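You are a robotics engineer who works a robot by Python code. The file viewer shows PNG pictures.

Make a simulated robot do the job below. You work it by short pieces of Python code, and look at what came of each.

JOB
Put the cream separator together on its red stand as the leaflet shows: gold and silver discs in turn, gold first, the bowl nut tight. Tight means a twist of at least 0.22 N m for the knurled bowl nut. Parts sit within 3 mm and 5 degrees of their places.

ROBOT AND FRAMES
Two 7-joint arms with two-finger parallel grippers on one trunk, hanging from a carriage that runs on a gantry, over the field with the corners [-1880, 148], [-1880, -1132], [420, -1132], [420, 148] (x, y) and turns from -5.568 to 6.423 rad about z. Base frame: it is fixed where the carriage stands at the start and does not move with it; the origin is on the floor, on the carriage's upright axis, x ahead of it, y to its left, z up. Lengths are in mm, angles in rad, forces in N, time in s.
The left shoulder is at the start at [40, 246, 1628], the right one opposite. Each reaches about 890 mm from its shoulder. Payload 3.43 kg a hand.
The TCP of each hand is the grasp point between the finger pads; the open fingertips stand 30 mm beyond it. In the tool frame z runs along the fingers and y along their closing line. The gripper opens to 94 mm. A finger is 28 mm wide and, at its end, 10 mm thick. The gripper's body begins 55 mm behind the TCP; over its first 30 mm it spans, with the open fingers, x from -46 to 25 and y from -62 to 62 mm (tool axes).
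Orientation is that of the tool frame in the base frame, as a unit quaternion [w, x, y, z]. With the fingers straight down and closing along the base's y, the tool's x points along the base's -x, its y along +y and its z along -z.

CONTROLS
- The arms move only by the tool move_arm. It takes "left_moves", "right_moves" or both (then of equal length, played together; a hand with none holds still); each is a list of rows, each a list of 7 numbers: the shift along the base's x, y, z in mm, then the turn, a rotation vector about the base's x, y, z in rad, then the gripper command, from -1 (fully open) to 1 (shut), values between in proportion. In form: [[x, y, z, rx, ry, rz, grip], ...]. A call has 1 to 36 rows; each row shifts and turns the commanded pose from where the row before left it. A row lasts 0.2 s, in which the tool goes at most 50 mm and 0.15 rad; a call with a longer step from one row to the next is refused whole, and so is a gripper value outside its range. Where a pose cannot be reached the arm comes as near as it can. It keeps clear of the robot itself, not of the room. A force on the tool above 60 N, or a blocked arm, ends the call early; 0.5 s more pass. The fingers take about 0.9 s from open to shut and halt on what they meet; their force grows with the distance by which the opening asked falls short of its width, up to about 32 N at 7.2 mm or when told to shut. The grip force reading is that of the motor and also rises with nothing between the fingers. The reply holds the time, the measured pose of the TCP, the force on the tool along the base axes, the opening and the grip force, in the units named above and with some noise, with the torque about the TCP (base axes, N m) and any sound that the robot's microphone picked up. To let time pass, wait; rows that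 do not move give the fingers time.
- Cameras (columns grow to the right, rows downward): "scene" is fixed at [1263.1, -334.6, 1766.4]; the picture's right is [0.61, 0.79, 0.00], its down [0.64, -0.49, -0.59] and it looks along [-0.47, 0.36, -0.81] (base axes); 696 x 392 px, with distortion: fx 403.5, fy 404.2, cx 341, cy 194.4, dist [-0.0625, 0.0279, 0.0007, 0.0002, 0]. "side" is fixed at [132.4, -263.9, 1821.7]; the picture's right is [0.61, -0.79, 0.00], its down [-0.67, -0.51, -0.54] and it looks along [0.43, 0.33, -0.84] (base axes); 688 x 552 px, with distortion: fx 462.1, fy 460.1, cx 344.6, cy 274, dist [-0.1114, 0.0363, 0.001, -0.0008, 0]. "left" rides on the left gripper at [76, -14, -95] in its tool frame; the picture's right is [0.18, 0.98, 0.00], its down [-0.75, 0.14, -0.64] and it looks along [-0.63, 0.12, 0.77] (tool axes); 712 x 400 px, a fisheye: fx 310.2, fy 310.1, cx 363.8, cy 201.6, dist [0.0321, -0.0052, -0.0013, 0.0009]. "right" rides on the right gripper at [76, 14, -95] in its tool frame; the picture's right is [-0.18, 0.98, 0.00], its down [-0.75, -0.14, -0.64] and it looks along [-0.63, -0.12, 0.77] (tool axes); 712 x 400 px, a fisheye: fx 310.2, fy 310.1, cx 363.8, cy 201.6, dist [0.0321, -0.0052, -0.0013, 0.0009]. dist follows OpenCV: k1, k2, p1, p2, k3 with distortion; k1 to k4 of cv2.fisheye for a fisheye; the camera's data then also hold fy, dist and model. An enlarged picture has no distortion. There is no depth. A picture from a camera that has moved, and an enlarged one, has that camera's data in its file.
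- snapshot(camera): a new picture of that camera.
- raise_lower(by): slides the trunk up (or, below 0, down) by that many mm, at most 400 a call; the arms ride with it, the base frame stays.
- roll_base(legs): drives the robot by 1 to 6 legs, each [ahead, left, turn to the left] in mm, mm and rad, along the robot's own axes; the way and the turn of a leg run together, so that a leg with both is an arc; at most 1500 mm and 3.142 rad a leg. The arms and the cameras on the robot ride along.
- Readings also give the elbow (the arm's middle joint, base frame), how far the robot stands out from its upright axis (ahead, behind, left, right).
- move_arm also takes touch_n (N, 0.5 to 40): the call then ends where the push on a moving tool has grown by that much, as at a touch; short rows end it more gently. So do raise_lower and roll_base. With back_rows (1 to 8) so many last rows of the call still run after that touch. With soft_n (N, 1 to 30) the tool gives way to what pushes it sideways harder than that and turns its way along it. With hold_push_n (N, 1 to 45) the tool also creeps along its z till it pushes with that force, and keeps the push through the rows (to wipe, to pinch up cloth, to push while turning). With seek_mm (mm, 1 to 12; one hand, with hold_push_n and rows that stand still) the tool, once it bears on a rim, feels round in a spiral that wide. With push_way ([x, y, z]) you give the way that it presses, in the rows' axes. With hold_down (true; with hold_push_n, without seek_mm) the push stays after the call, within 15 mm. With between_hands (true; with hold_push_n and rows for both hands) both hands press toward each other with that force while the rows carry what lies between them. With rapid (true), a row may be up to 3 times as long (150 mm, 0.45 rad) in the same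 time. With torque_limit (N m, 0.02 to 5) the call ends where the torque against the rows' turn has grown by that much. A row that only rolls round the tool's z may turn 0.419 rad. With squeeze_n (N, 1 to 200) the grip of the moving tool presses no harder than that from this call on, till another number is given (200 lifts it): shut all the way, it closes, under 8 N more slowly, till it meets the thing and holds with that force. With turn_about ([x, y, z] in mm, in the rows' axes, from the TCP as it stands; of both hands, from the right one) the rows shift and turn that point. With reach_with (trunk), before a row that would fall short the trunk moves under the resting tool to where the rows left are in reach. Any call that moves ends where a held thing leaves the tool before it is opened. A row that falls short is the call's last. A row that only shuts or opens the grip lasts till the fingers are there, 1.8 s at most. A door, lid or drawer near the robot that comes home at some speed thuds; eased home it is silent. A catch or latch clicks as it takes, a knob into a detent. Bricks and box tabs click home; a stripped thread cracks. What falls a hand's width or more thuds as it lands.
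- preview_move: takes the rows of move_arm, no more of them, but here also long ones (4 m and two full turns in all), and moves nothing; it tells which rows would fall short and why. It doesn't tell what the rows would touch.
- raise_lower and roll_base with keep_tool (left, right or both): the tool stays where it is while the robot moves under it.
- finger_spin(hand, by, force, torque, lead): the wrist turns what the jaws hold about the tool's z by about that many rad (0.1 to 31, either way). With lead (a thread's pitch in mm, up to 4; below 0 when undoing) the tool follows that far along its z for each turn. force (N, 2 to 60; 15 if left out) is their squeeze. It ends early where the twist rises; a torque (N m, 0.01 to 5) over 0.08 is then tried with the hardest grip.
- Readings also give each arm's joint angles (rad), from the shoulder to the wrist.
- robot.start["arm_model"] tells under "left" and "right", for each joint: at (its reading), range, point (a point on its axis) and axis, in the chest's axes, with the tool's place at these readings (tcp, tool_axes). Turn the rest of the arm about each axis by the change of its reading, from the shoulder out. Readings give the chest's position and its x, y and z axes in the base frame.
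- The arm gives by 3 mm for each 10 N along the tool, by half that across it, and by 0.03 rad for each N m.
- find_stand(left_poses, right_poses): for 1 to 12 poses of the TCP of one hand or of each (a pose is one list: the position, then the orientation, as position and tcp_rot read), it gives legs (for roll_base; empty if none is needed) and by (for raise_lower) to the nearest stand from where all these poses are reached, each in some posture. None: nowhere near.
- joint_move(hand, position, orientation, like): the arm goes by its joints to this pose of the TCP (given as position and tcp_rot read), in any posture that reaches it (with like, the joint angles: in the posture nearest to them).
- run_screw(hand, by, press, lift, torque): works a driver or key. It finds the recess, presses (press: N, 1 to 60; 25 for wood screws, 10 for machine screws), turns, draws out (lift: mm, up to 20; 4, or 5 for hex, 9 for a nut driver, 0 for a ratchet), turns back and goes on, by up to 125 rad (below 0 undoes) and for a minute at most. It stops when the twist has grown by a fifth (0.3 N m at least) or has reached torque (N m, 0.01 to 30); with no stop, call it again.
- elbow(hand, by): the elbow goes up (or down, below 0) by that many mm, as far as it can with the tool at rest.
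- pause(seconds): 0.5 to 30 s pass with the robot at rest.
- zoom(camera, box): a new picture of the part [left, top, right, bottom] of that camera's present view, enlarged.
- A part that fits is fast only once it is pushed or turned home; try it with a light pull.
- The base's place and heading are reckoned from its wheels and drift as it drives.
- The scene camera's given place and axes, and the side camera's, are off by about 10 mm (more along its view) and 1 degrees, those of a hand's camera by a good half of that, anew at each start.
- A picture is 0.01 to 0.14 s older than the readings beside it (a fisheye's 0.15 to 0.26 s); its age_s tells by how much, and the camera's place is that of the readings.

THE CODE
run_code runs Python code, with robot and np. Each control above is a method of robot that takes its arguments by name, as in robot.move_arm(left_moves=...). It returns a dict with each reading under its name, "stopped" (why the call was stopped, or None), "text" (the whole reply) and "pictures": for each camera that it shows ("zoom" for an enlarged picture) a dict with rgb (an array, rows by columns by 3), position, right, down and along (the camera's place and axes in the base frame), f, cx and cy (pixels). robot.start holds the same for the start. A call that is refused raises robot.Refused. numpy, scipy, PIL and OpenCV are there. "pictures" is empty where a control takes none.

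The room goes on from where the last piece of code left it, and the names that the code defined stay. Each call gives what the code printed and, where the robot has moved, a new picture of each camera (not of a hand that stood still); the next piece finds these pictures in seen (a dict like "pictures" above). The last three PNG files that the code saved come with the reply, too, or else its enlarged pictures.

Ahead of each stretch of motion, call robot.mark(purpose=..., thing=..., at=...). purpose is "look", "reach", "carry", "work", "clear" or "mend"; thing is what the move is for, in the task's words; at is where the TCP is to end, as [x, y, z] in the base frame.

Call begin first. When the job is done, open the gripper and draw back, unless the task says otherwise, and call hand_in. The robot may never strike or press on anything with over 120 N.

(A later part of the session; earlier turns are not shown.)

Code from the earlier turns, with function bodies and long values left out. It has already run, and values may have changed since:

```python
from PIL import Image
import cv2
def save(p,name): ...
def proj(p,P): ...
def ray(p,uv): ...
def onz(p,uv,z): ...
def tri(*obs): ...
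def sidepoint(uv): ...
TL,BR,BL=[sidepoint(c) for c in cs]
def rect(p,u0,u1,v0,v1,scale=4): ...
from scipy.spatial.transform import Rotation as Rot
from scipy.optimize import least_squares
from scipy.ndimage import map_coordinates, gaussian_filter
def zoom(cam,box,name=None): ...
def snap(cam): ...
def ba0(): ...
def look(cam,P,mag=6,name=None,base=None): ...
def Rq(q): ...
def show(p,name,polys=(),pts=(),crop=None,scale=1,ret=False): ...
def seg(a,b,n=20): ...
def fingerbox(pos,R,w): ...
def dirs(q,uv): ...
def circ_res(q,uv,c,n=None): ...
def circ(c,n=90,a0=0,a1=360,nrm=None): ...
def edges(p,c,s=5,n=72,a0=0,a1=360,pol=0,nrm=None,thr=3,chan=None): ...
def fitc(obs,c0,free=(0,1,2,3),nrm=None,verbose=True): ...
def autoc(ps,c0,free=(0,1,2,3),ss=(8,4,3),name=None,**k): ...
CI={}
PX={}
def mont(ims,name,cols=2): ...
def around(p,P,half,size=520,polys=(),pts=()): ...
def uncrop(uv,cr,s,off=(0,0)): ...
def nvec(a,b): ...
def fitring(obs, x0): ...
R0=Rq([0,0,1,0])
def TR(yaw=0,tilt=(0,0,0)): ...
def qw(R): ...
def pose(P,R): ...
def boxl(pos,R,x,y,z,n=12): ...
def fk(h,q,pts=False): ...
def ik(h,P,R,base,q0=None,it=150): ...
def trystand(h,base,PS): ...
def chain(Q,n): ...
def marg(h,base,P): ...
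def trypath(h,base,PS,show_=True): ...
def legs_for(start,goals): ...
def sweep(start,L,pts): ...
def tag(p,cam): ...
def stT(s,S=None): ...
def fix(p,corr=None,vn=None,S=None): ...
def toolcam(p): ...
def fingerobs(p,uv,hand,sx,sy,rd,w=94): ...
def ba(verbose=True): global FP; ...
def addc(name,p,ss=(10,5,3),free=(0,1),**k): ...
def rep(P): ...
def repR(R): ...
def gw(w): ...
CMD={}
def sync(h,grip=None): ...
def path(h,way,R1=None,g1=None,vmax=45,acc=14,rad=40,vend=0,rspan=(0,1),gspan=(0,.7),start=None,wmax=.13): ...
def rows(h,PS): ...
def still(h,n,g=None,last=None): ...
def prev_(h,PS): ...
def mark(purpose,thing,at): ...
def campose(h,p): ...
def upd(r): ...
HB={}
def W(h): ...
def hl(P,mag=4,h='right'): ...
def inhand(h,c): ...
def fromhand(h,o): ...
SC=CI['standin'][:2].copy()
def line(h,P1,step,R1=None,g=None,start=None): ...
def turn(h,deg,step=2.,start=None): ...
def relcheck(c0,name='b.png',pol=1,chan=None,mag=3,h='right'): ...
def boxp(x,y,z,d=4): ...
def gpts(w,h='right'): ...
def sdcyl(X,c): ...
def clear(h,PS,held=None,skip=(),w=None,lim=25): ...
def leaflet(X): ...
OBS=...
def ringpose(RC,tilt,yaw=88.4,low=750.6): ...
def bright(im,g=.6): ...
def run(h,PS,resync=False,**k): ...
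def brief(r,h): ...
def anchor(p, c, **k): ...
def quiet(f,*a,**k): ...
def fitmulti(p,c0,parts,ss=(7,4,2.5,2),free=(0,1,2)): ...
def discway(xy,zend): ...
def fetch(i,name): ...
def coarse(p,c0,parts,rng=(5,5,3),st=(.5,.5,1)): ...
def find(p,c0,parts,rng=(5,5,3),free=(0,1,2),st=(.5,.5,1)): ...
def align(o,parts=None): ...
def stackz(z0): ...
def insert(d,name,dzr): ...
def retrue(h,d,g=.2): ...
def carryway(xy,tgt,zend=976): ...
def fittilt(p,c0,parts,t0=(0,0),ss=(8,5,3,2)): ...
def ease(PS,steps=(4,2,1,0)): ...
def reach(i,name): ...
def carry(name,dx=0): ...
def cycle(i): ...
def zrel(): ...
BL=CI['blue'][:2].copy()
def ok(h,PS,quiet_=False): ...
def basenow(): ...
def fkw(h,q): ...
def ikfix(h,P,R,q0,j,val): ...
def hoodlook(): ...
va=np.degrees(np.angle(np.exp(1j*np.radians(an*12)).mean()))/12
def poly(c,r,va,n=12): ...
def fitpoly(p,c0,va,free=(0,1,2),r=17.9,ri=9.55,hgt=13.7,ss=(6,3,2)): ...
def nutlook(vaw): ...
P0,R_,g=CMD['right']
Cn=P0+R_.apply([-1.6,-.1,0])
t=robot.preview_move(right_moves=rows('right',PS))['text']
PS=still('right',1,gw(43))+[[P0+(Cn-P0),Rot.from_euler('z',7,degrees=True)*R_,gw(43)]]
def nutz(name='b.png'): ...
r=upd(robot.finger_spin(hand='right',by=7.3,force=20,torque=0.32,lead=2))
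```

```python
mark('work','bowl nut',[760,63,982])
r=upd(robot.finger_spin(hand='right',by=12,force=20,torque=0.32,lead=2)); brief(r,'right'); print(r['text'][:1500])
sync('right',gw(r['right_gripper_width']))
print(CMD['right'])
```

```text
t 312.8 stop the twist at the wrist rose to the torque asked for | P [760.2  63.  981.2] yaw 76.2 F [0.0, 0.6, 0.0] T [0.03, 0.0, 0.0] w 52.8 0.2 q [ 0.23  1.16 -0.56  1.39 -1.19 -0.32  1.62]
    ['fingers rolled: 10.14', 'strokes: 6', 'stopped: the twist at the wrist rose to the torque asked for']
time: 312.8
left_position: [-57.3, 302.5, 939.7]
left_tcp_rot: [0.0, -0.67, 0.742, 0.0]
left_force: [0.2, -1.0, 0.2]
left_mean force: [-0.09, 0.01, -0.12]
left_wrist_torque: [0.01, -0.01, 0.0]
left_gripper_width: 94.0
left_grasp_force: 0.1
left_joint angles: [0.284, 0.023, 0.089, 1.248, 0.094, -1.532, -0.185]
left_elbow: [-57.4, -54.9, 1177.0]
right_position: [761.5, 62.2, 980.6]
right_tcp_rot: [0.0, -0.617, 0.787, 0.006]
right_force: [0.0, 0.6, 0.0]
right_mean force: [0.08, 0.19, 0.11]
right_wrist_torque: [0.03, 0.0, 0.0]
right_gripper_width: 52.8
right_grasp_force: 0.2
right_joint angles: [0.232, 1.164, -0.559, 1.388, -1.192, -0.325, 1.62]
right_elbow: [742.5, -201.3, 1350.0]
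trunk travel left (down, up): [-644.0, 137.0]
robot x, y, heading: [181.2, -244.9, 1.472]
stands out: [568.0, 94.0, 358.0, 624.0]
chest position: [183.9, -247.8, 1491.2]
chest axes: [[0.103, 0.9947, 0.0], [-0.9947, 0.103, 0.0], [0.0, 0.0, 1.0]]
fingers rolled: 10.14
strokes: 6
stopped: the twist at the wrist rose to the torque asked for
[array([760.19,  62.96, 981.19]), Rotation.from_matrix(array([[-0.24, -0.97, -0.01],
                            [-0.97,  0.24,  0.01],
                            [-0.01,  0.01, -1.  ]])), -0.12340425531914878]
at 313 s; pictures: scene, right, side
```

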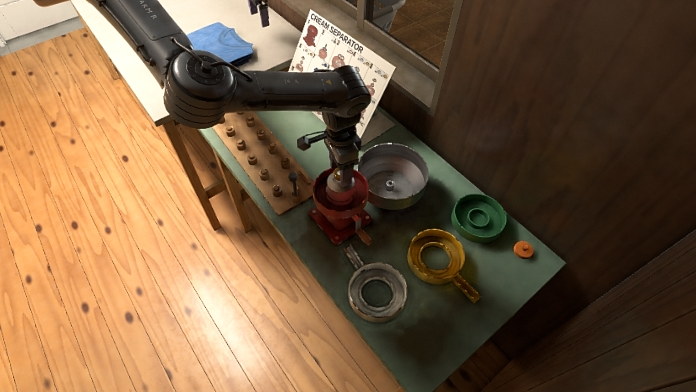

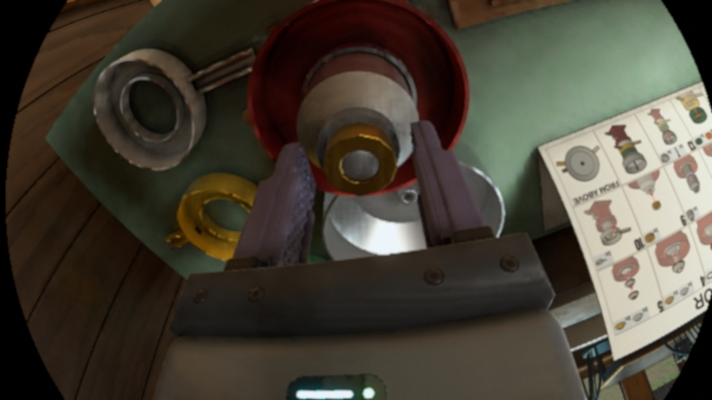

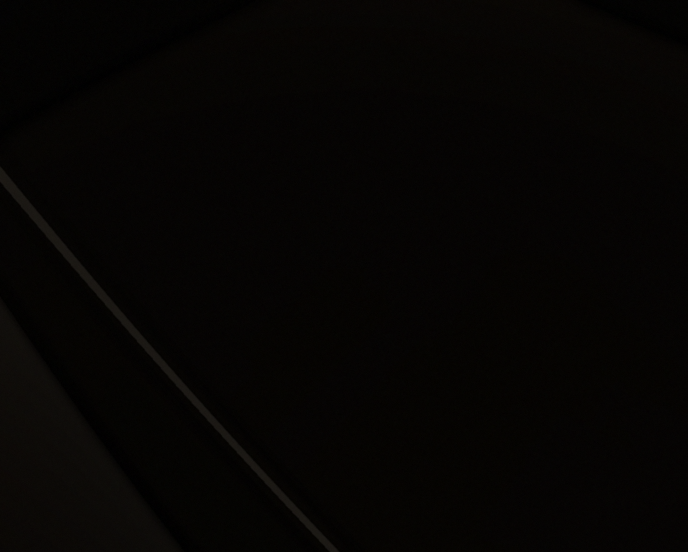

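```python
import inspect
HB['right']=snap('right')
nutz()
print(OBS)
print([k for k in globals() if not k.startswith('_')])
```

```text
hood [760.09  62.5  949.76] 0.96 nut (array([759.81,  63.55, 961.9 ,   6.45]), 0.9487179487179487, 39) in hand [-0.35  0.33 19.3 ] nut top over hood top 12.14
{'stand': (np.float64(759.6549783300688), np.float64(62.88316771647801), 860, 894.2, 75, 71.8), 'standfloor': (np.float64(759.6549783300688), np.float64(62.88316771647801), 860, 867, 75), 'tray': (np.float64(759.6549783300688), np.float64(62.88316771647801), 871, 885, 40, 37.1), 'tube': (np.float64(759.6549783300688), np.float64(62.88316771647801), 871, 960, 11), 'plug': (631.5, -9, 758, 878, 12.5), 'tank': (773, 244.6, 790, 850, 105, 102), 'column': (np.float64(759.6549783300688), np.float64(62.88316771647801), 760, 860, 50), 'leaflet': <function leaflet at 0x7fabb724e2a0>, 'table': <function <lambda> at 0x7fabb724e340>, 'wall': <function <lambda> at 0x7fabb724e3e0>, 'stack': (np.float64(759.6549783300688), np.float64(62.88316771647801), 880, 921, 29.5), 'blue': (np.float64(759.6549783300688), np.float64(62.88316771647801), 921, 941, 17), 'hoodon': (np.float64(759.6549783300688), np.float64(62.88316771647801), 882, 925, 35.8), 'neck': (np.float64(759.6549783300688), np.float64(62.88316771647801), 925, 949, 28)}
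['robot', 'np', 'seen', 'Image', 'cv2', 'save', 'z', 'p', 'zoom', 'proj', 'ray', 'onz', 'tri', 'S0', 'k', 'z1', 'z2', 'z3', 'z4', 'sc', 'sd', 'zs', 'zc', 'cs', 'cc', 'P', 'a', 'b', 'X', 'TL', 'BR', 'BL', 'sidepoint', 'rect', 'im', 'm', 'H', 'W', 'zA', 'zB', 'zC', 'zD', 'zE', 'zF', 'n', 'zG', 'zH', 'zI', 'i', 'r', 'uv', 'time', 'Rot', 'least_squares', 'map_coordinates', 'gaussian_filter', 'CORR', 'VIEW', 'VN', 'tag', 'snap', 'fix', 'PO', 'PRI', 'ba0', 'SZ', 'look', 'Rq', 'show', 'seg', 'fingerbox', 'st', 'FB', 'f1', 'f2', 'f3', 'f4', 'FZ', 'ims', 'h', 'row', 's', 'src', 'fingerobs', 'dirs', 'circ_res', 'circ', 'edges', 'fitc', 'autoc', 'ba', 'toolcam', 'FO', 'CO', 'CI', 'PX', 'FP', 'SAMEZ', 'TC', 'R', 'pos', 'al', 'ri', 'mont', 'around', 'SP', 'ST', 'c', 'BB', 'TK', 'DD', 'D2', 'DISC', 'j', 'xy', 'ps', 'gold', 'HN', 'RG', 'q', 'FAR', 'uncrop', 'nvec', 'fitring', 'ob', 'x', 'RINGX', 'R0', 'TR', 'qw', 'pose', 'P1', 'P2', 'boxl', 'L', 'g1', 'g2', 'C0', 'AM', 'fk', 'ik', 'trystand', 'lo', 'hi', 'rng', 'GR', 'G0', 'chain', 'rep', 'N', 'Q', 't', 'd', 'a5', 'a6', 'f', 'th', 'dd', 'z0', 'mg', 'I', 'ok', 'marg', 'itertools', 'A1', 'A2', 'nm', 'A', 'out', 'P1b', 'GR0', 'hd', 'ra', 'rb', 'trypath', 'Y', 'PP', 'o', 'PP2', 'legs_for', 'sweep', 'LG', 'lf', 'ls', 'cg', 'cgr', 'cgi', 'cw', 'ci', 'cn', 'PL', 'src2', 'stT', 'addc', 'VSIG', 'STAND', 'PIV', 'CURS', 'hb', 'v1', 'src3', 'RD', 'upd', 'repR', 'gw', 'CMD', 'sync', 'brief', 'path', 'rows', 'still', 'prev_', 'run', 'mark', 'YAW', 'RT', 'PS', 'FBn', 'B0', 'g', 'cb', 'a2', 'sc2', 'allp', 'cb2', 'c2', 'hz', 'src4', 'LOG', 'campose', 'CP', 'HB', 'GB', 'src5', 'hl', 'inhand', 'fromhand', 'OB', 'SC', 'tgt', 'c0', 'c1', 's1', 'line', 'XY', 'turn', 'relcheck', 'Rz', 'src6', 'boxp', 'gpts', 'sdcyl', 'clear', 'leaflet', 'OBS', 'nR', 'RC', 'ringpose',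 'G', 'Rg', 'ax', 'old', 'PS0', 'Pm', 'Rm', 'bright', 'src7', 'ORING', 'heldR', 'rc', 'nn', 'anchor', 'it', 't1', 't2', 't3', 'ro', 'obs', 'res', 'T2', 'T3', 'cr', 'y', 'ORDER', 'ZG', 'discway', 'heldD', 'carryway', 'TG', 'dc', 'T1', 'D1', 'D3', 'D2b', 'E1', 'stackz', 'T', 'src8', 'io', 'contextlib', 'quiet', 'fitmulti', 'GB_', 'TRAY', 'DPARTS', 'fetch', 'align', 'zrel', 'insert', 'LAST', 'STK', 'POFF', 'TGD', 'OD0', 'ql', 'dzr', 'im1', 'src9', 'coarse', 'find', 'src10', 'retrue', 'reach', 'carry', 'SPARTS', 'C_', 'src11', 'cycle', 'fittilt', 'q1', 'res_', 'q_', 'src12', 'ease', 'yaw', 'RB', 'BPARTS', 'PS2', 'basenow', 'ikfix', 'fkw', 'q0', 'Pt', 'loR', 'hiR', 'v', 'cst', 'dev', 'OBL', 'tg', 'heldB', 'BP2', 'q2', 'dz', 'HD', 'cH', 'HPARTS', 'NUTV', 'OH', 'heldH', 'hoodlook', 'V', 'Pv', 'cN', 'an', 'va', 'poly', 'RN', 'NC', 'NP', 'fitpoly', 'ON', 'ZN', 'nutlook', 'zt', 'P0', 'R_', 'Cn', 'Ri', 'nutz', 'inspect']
at 313 s; pictures: b.png
```

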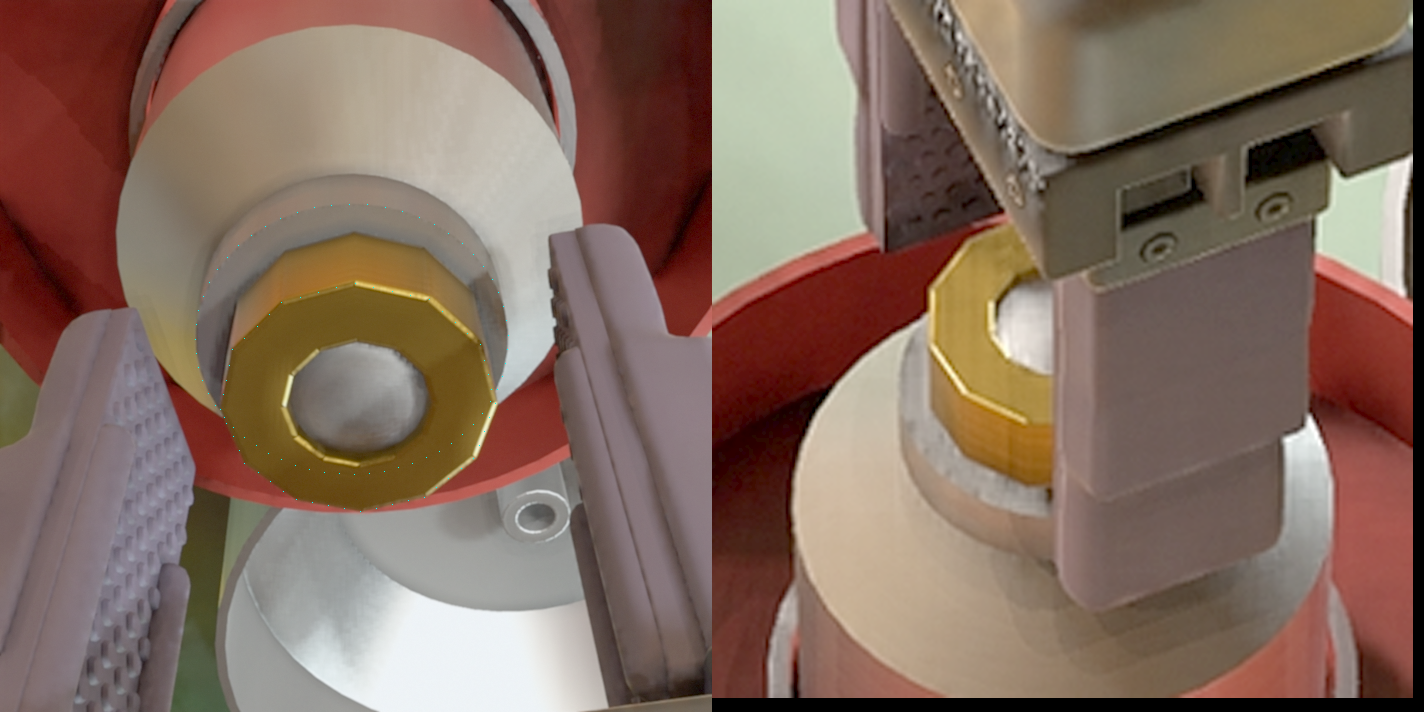

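```python
Zw=look('scene',[975,-10,775],5); Zg=look('scene',[1065,185,775],5); Zgr=look('scene',[1070,380,775],5); Zt=look('scene',[773,244,800],5)
print(Zw['rgb'].shape)
mont([bright(Zw['rgb']),bright(Zg['rgb']),bright(Zgr['rgb']),bright(Zt['rgb'])],'a.png')
Hw=hl([970,-10,775],4); Hg=hl([1030,185,775],4)
mont([bright(Hw['rgb']),bright(Hg['rgb'])],'b.png')
```

```text
(390, 696, 3)
at 313 s; pictures: a.png, b.png
```

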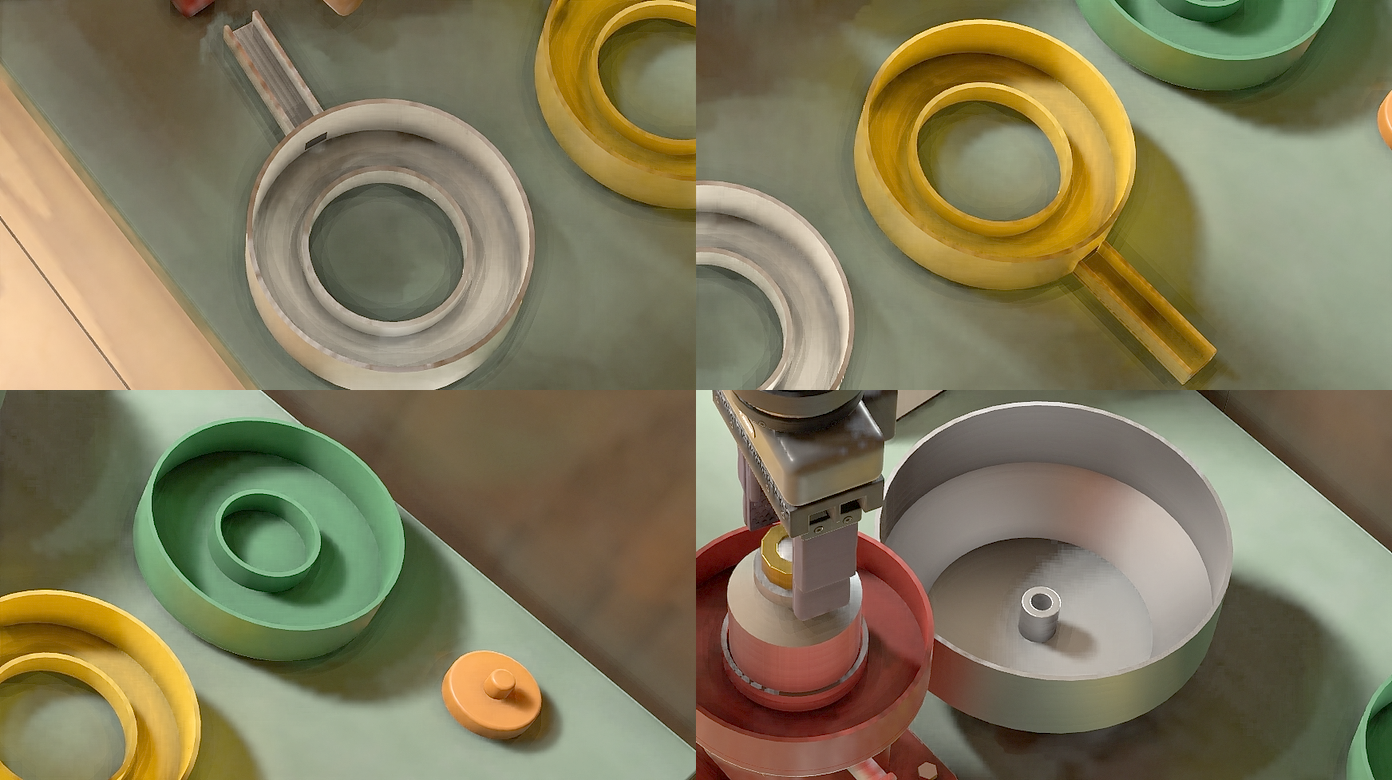

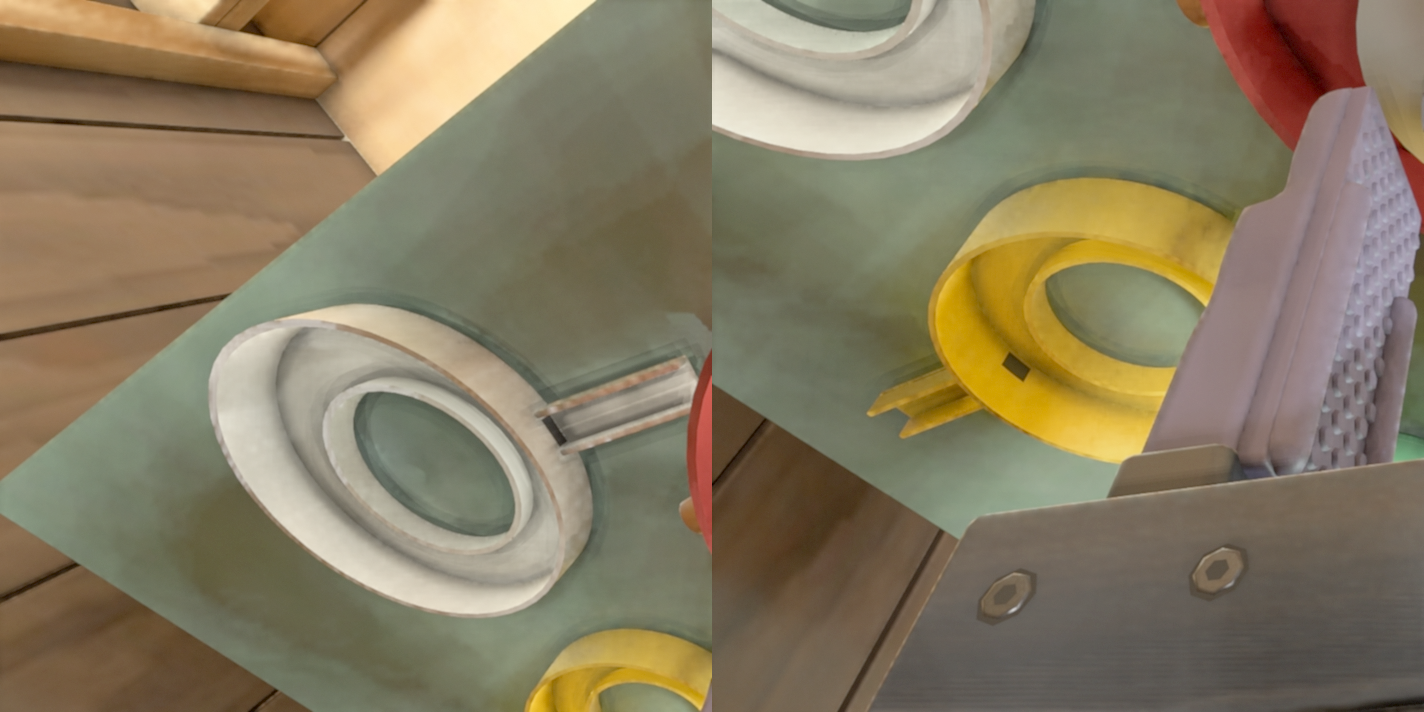

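```python
Zw=look('scene',[975,-10,775],6); Zg=look('scene',[1065,185,775],6); Hw=hl([980,-10,775],5)
cw=autoc([Zw,Hw],[1009.2,-10.2,790.3,72],free=(0,1,2),ss=(4,3,2))
cw2=autoc([Zw,Hw],[1009.2,-10.2,790.3,75],free=(0,1,2),ss=(4,3,2))
cw3=autoc([Zw,Hw],[1009.2,-10.2,770.3,42],free=(0,1,2),ss=(4,3,2))
def pan(c,zt=790.2): return [circ([*c[:2],zt,72],120),circ([*c[:2],zt,75],120),circ([*c[:2],zt-20,42],80),circ([*c[:2],zt-20,45],80),circ([*c[:2],zt-30,72],60),circ([*c[:2],zt-34,75],60),circ([*c[:2],zt-40,71],30)]
Image.fromarray(bright(show(Zw,None,pan(cw),scale=2,ret=True))).save('a.png')
Image.fromarray(bright(show(Hw,None,pan(cw),scale=2,ret=True))).save('b.png')
Image.fromarray(bright(show(Zg,None,pan(CI['goldin']),scale=2,ret=True))).save('c.png')
```

```text
circle [1009.42  -10.67  791.75   72.  ] [('scene', 61, 0.23), ('right', 23, 0.47)]
  circle [1009.12  -10.33  790.44   75.  ] [('scene', 58, 0.12), ('right', 34, 0.6)]
  circle [1009.65  -10.82  772.21   42.  ] [('scene', 68, 0.17), ('right', 51, 0.9)]
at 313 s; pictures: a.png, b.png, c.png
```

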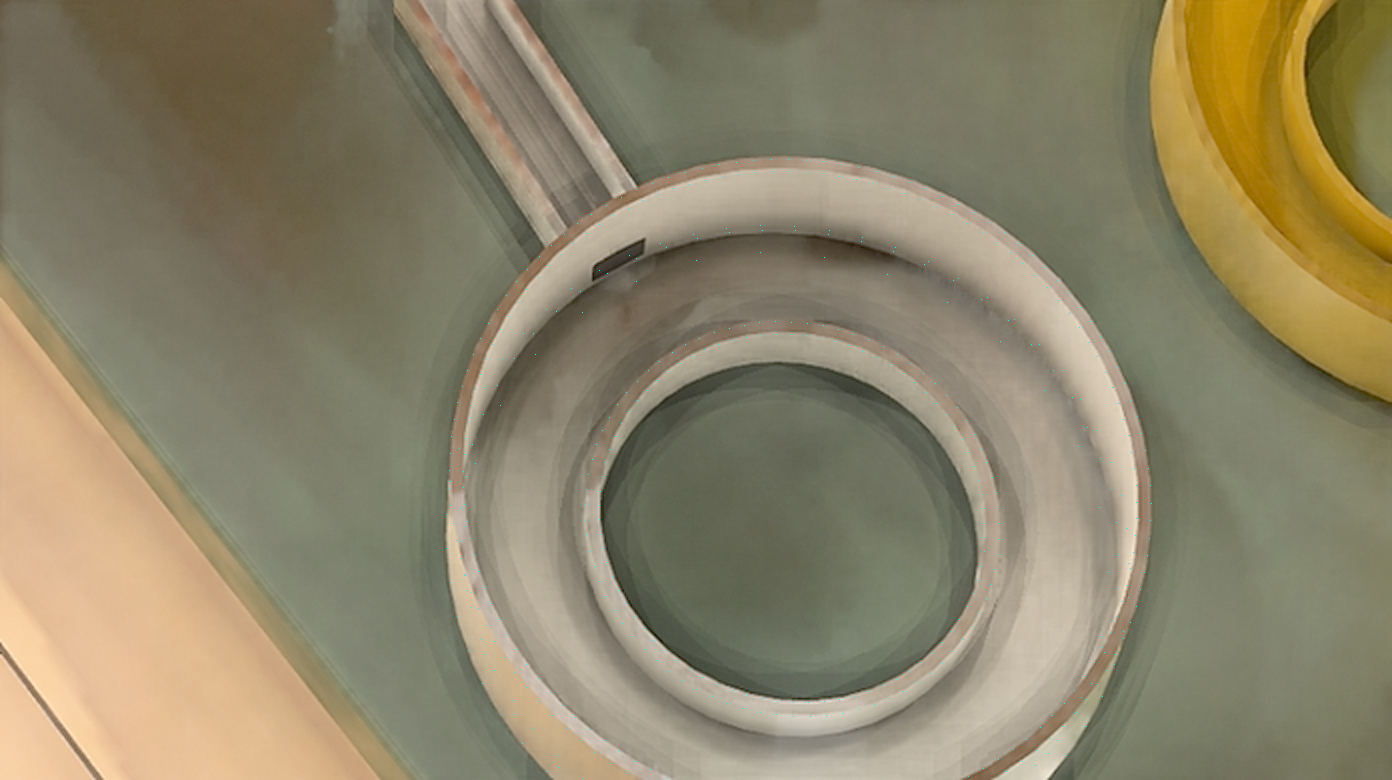

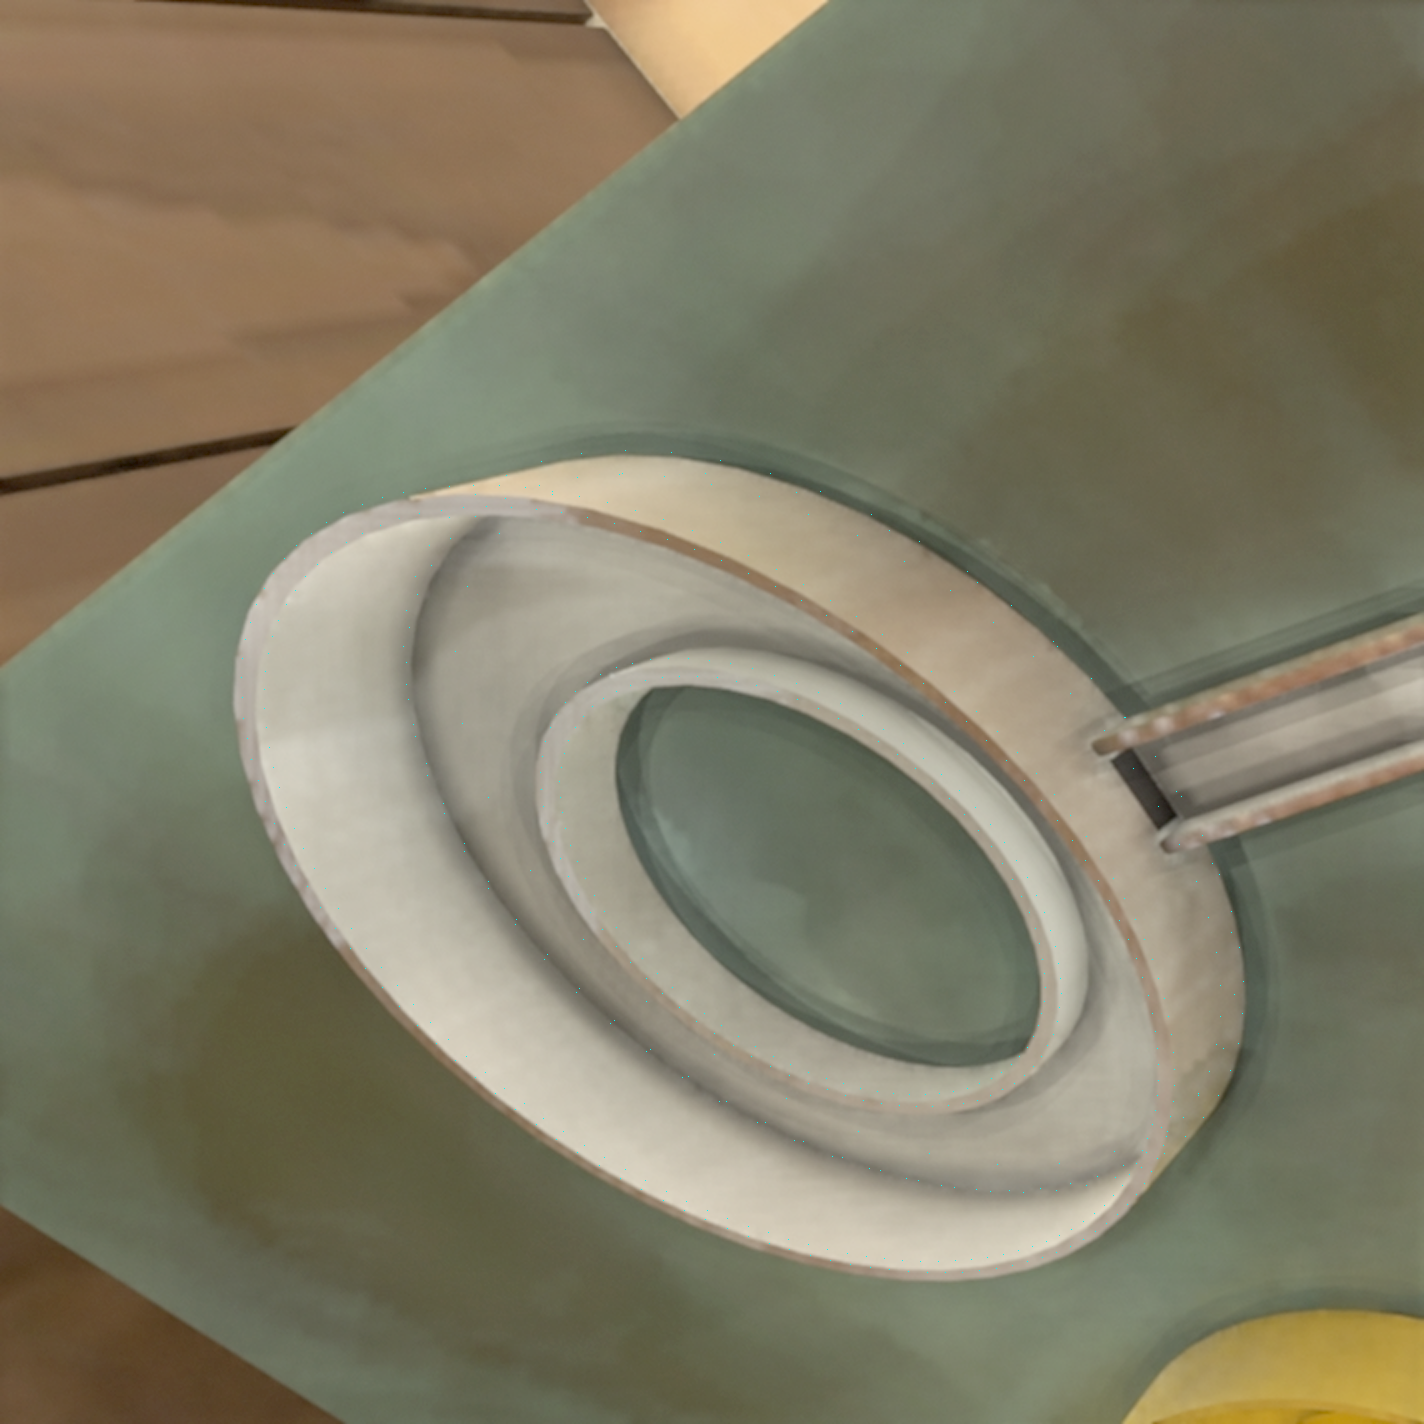

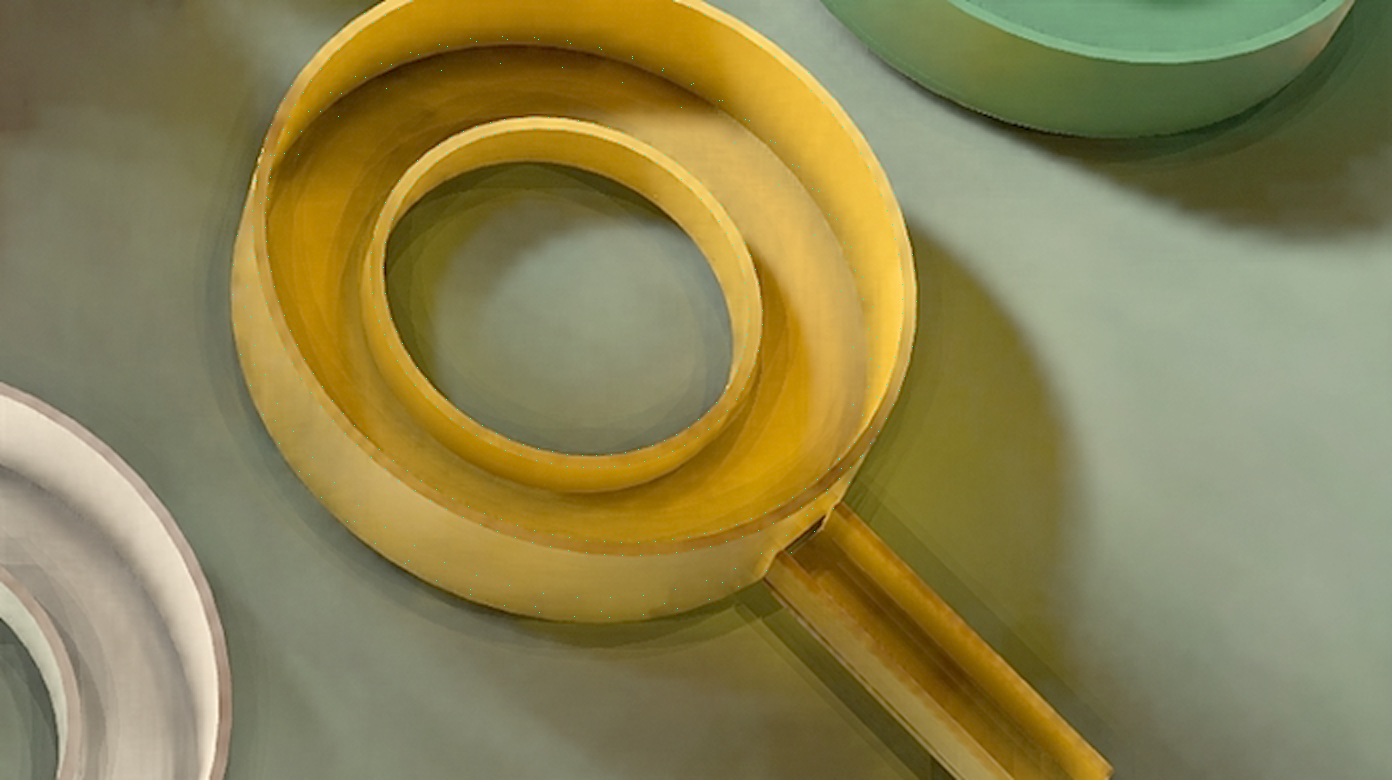

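```python
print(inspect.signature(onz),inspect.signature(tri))
Zw2=look('scene',[890,-10,775],6); Zg2=look('scene',[1145,190,775],6); Zc=look('scene',[840,60,800],6)
def spout(c,az,zt=790.3,dz=-20.3):
    R=Rot.from_euler('z',az,degrees=True); o=np.r_[c[:2],zt]
    return [o+R.apply(seg(np.array([76,y,dz]),np.array([154,y,dz]),30)) for y in(-13,-10,10,13)]
mont([bright(show(Zw2,None,spout(cw2,180),scale=1.4,ret=True)),bright(show(Zg2,None,spout(CI['goldin'],0),scale=1.4,ret=True))],'a.png',1)
Image.fromarray(bright(show(Zc,None,[],scale=2,ret=True))).save('b.png')
```

```text
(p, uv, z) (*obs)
at 313 s; pictures: a.png, b.png
```

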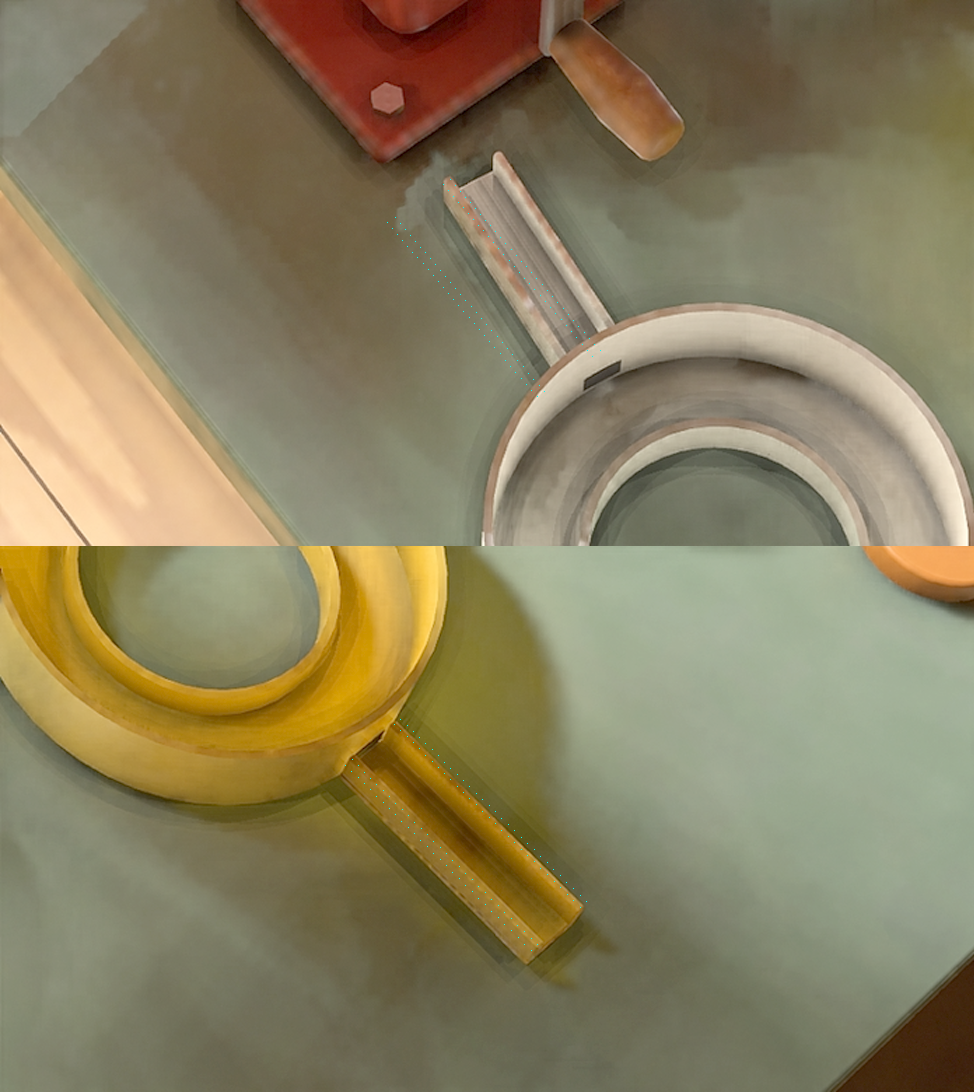

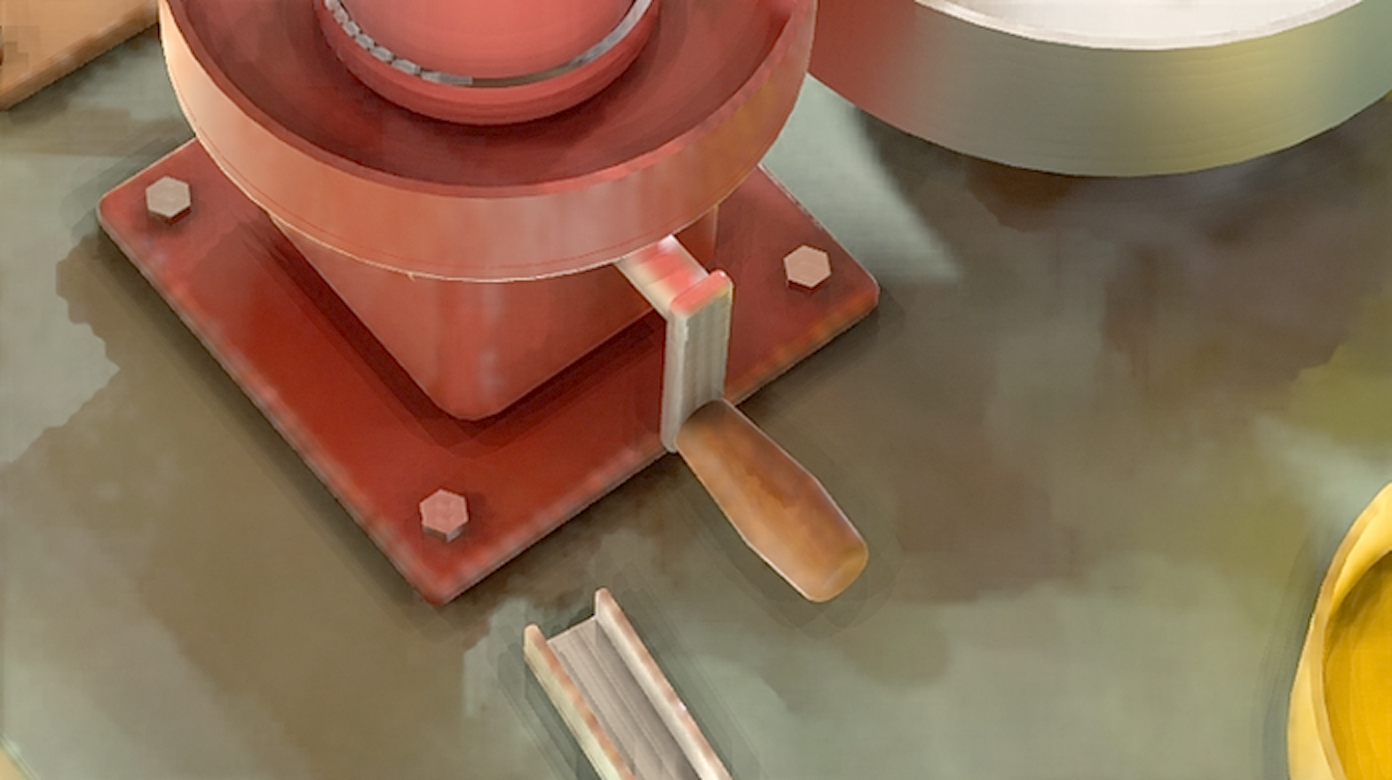

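```python
f_=lambda p,uv,s,z: onz(fix(p),(np.array(uv,float)+.5)/s-.5,z)
Bt=[f_(Zc,uv,2,764.1) for uv in[(168,197),(443,511),(807,265)]]; print(Bt)
d1=Bt[1]-Bt[0]; d2=Bt[2]-Bt[1]; print('stand x dir',np.degrees(np.arctan2(d1[1],d1[0])),np.degrees(np.arctan2(d2[1],d2[0]))-90,np.linalg.norm(d1),np.linalg.norm(d2), 'centre',(Bt[0]+Bt[2])/2)
print('bolts L R',PX['boltL'],PX['boltR'])
a_=f_(Zw2,(449,180),1.4,770);b_=f_(Zw2,(498,155),1.4,770); m_=(a_+b_)/2; d=m_[:2]-cw2[:2]; print(a_,b_,np.linalg.norm(a_-b_),'white az',np.degrees(np.arctan2(d[1],d[0])),np.linalg.norm(d))
a_=f_(Zg2,(528,947-546),1.4,770);b_=f_(Zg2,(580,906-546),1.4,770); m_=(a_+b_)/2; d=m_[:2]-CI['goldin'][:2]; print(a_,b_,np.linalg.norm(a_-b_),'gold az',np.degrees(np.arctan2(d[1],d[0])),np.linalg.norm(d))
# leaflet, last panel, from the hand camera as it stands
L1=zoom('right',[535,115,655,235]); L2=zoom('right',[535,100,712,277])
mont([np.rot90(L1['rgb'],2),np.rot90(L2['rgb'],2)],'a.png')
print(TL,BR,BL)
```

```text
[array([703.12,   6.92, 764.1 ]), array([815.09,   6.79, 764.1 ]), array([814.98, 119.15, 764.1 ])]
stand x dir -0.07075729702447912 0.05791992197993068 111.96777222628587 112.36822752224738 centre [759.05  63.04 764.1 ]
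bolts L R [703.35   6.99 764.22] [703.09 118.89 764.07]
[855.17   2.34 770.  ] [857.78  21.02 770.  ] 18.85945895403832 white az 171.79392324203334 154.22669405095422
[1182.35  170.19  770.  ] [1183.43  193.28  770.  ] 23.118848709000115 gold az -0.5085637336997896 153.34670486205877
[ 167.4   375.71 1048.97] [580.56 250.92 792.95] [577.74 -41.48]
at 313 s; pictures: a.png
```

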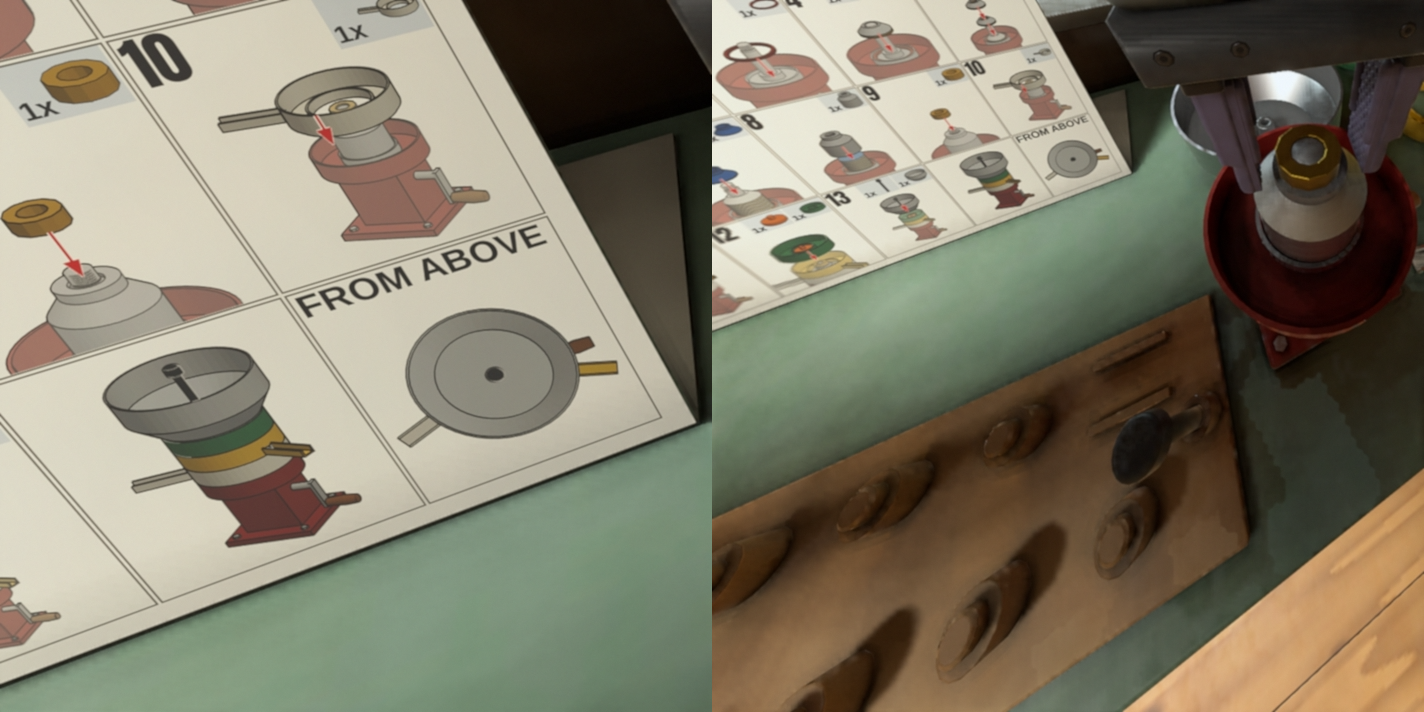

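```python
L3=zoom('right',[535,130,595,190])
im=L3['rgb']; Image.fromarray(cv2.resize(np.rot90(im,2).copy(),None,fx=2,fy=2,interpolation=cv2.INTER_CUBIC)).save('a.png'); print(im.shape)
```

```text
(712, 712, 3)
at 313 s; pictures: a.png
```

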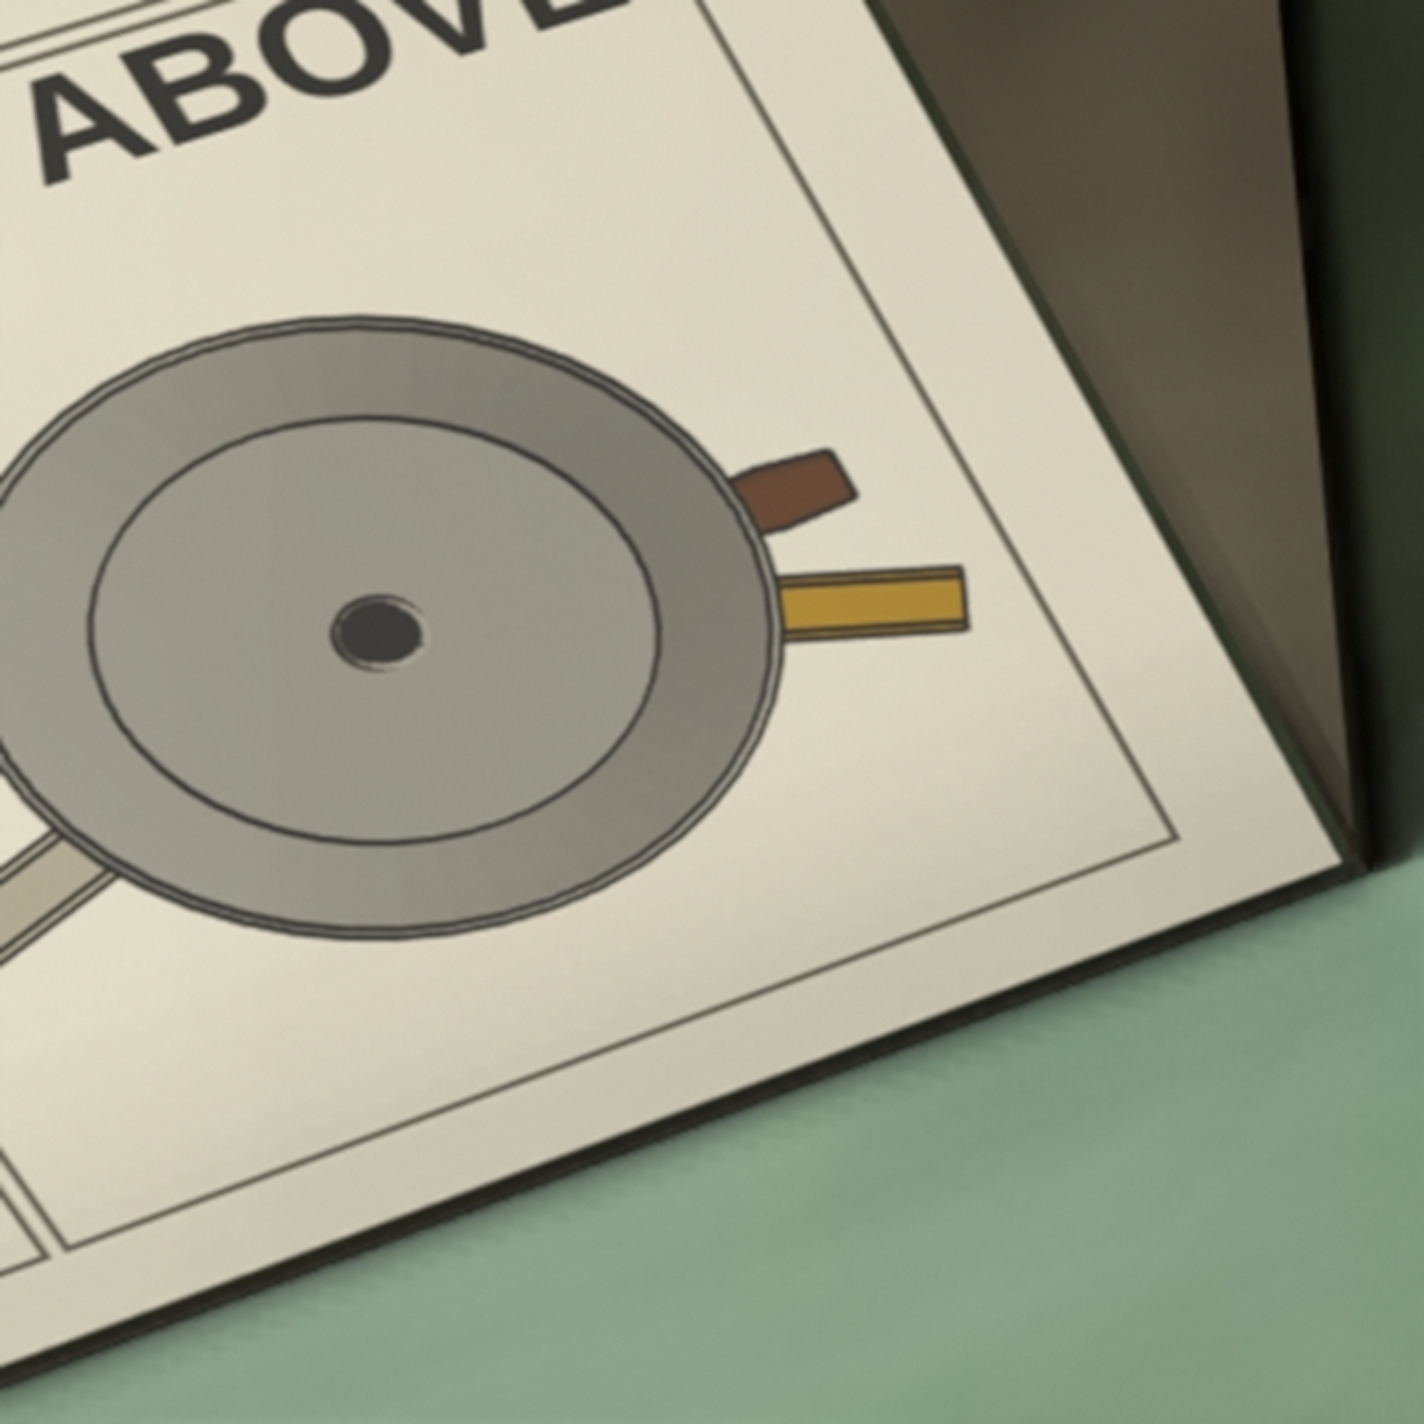

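```python
im=np.rot90(L1['rgb'],2).copy()
Hm=cv2.getPerspectiveTransform(np.float32([[286,297],[545,216],[661,417],[429,503]]),np.float32([[0,0],[1000,0],[1000,1000],[0,1000]]))
wp=cv2.warpPerspective(im,Hm,(1000,1000),flags=cv2.INTER_CUBIC)
g=cv2.cvtColor(wp,cv2.COLOR_RGB2GRAY).astype(float)
T_=lambda uv: cv2.perspectiveTransform(np.float32([[uv]]),Hm)[0,0]
c_=T_((494,374)); pts=[]
for a in np.radians(np.arange(0,360,4)):
    rr=np.arange(180,290,.5); v=map_coordinates(g,[c_[1]+rr*np.sin(a),c_[0]+rr*np.cos(a)],order=1); k=np.argmin(v); pts.append(c_+rr[k]*np.array([np.cos(a),np.sin(a)]))
pts=np.array(pts); o=least_squares(lambda x:np.hypot((pts[:,0]-x[0])/x[2],(pts[:,1]-x[1])/x[3])-1,[*c_,230,230],loss='cauchy',f_scale=.005).x; print(o,c_)
for n_,uv in dict(crank=(591,342),gold=(617,368),white=(404,442.5)).items():
    d=(T_(uv)-o[:2])/o[2:]; print(n_,np.degrees(np.arctan2(-d[1],d[0])),np.linalg.norm(d)*72)
Image.fromarray(wp).save('a.png')
```

```text
[500.27 564.48 220.26 201.71] [498.29 563.03]
crank -0.7912502282016284 131.82091114622526
gold -20.730110128397786 154.5418999066773
white -159.98959609928383 155.2274761221342
at 313 s; pictures: a.png
```

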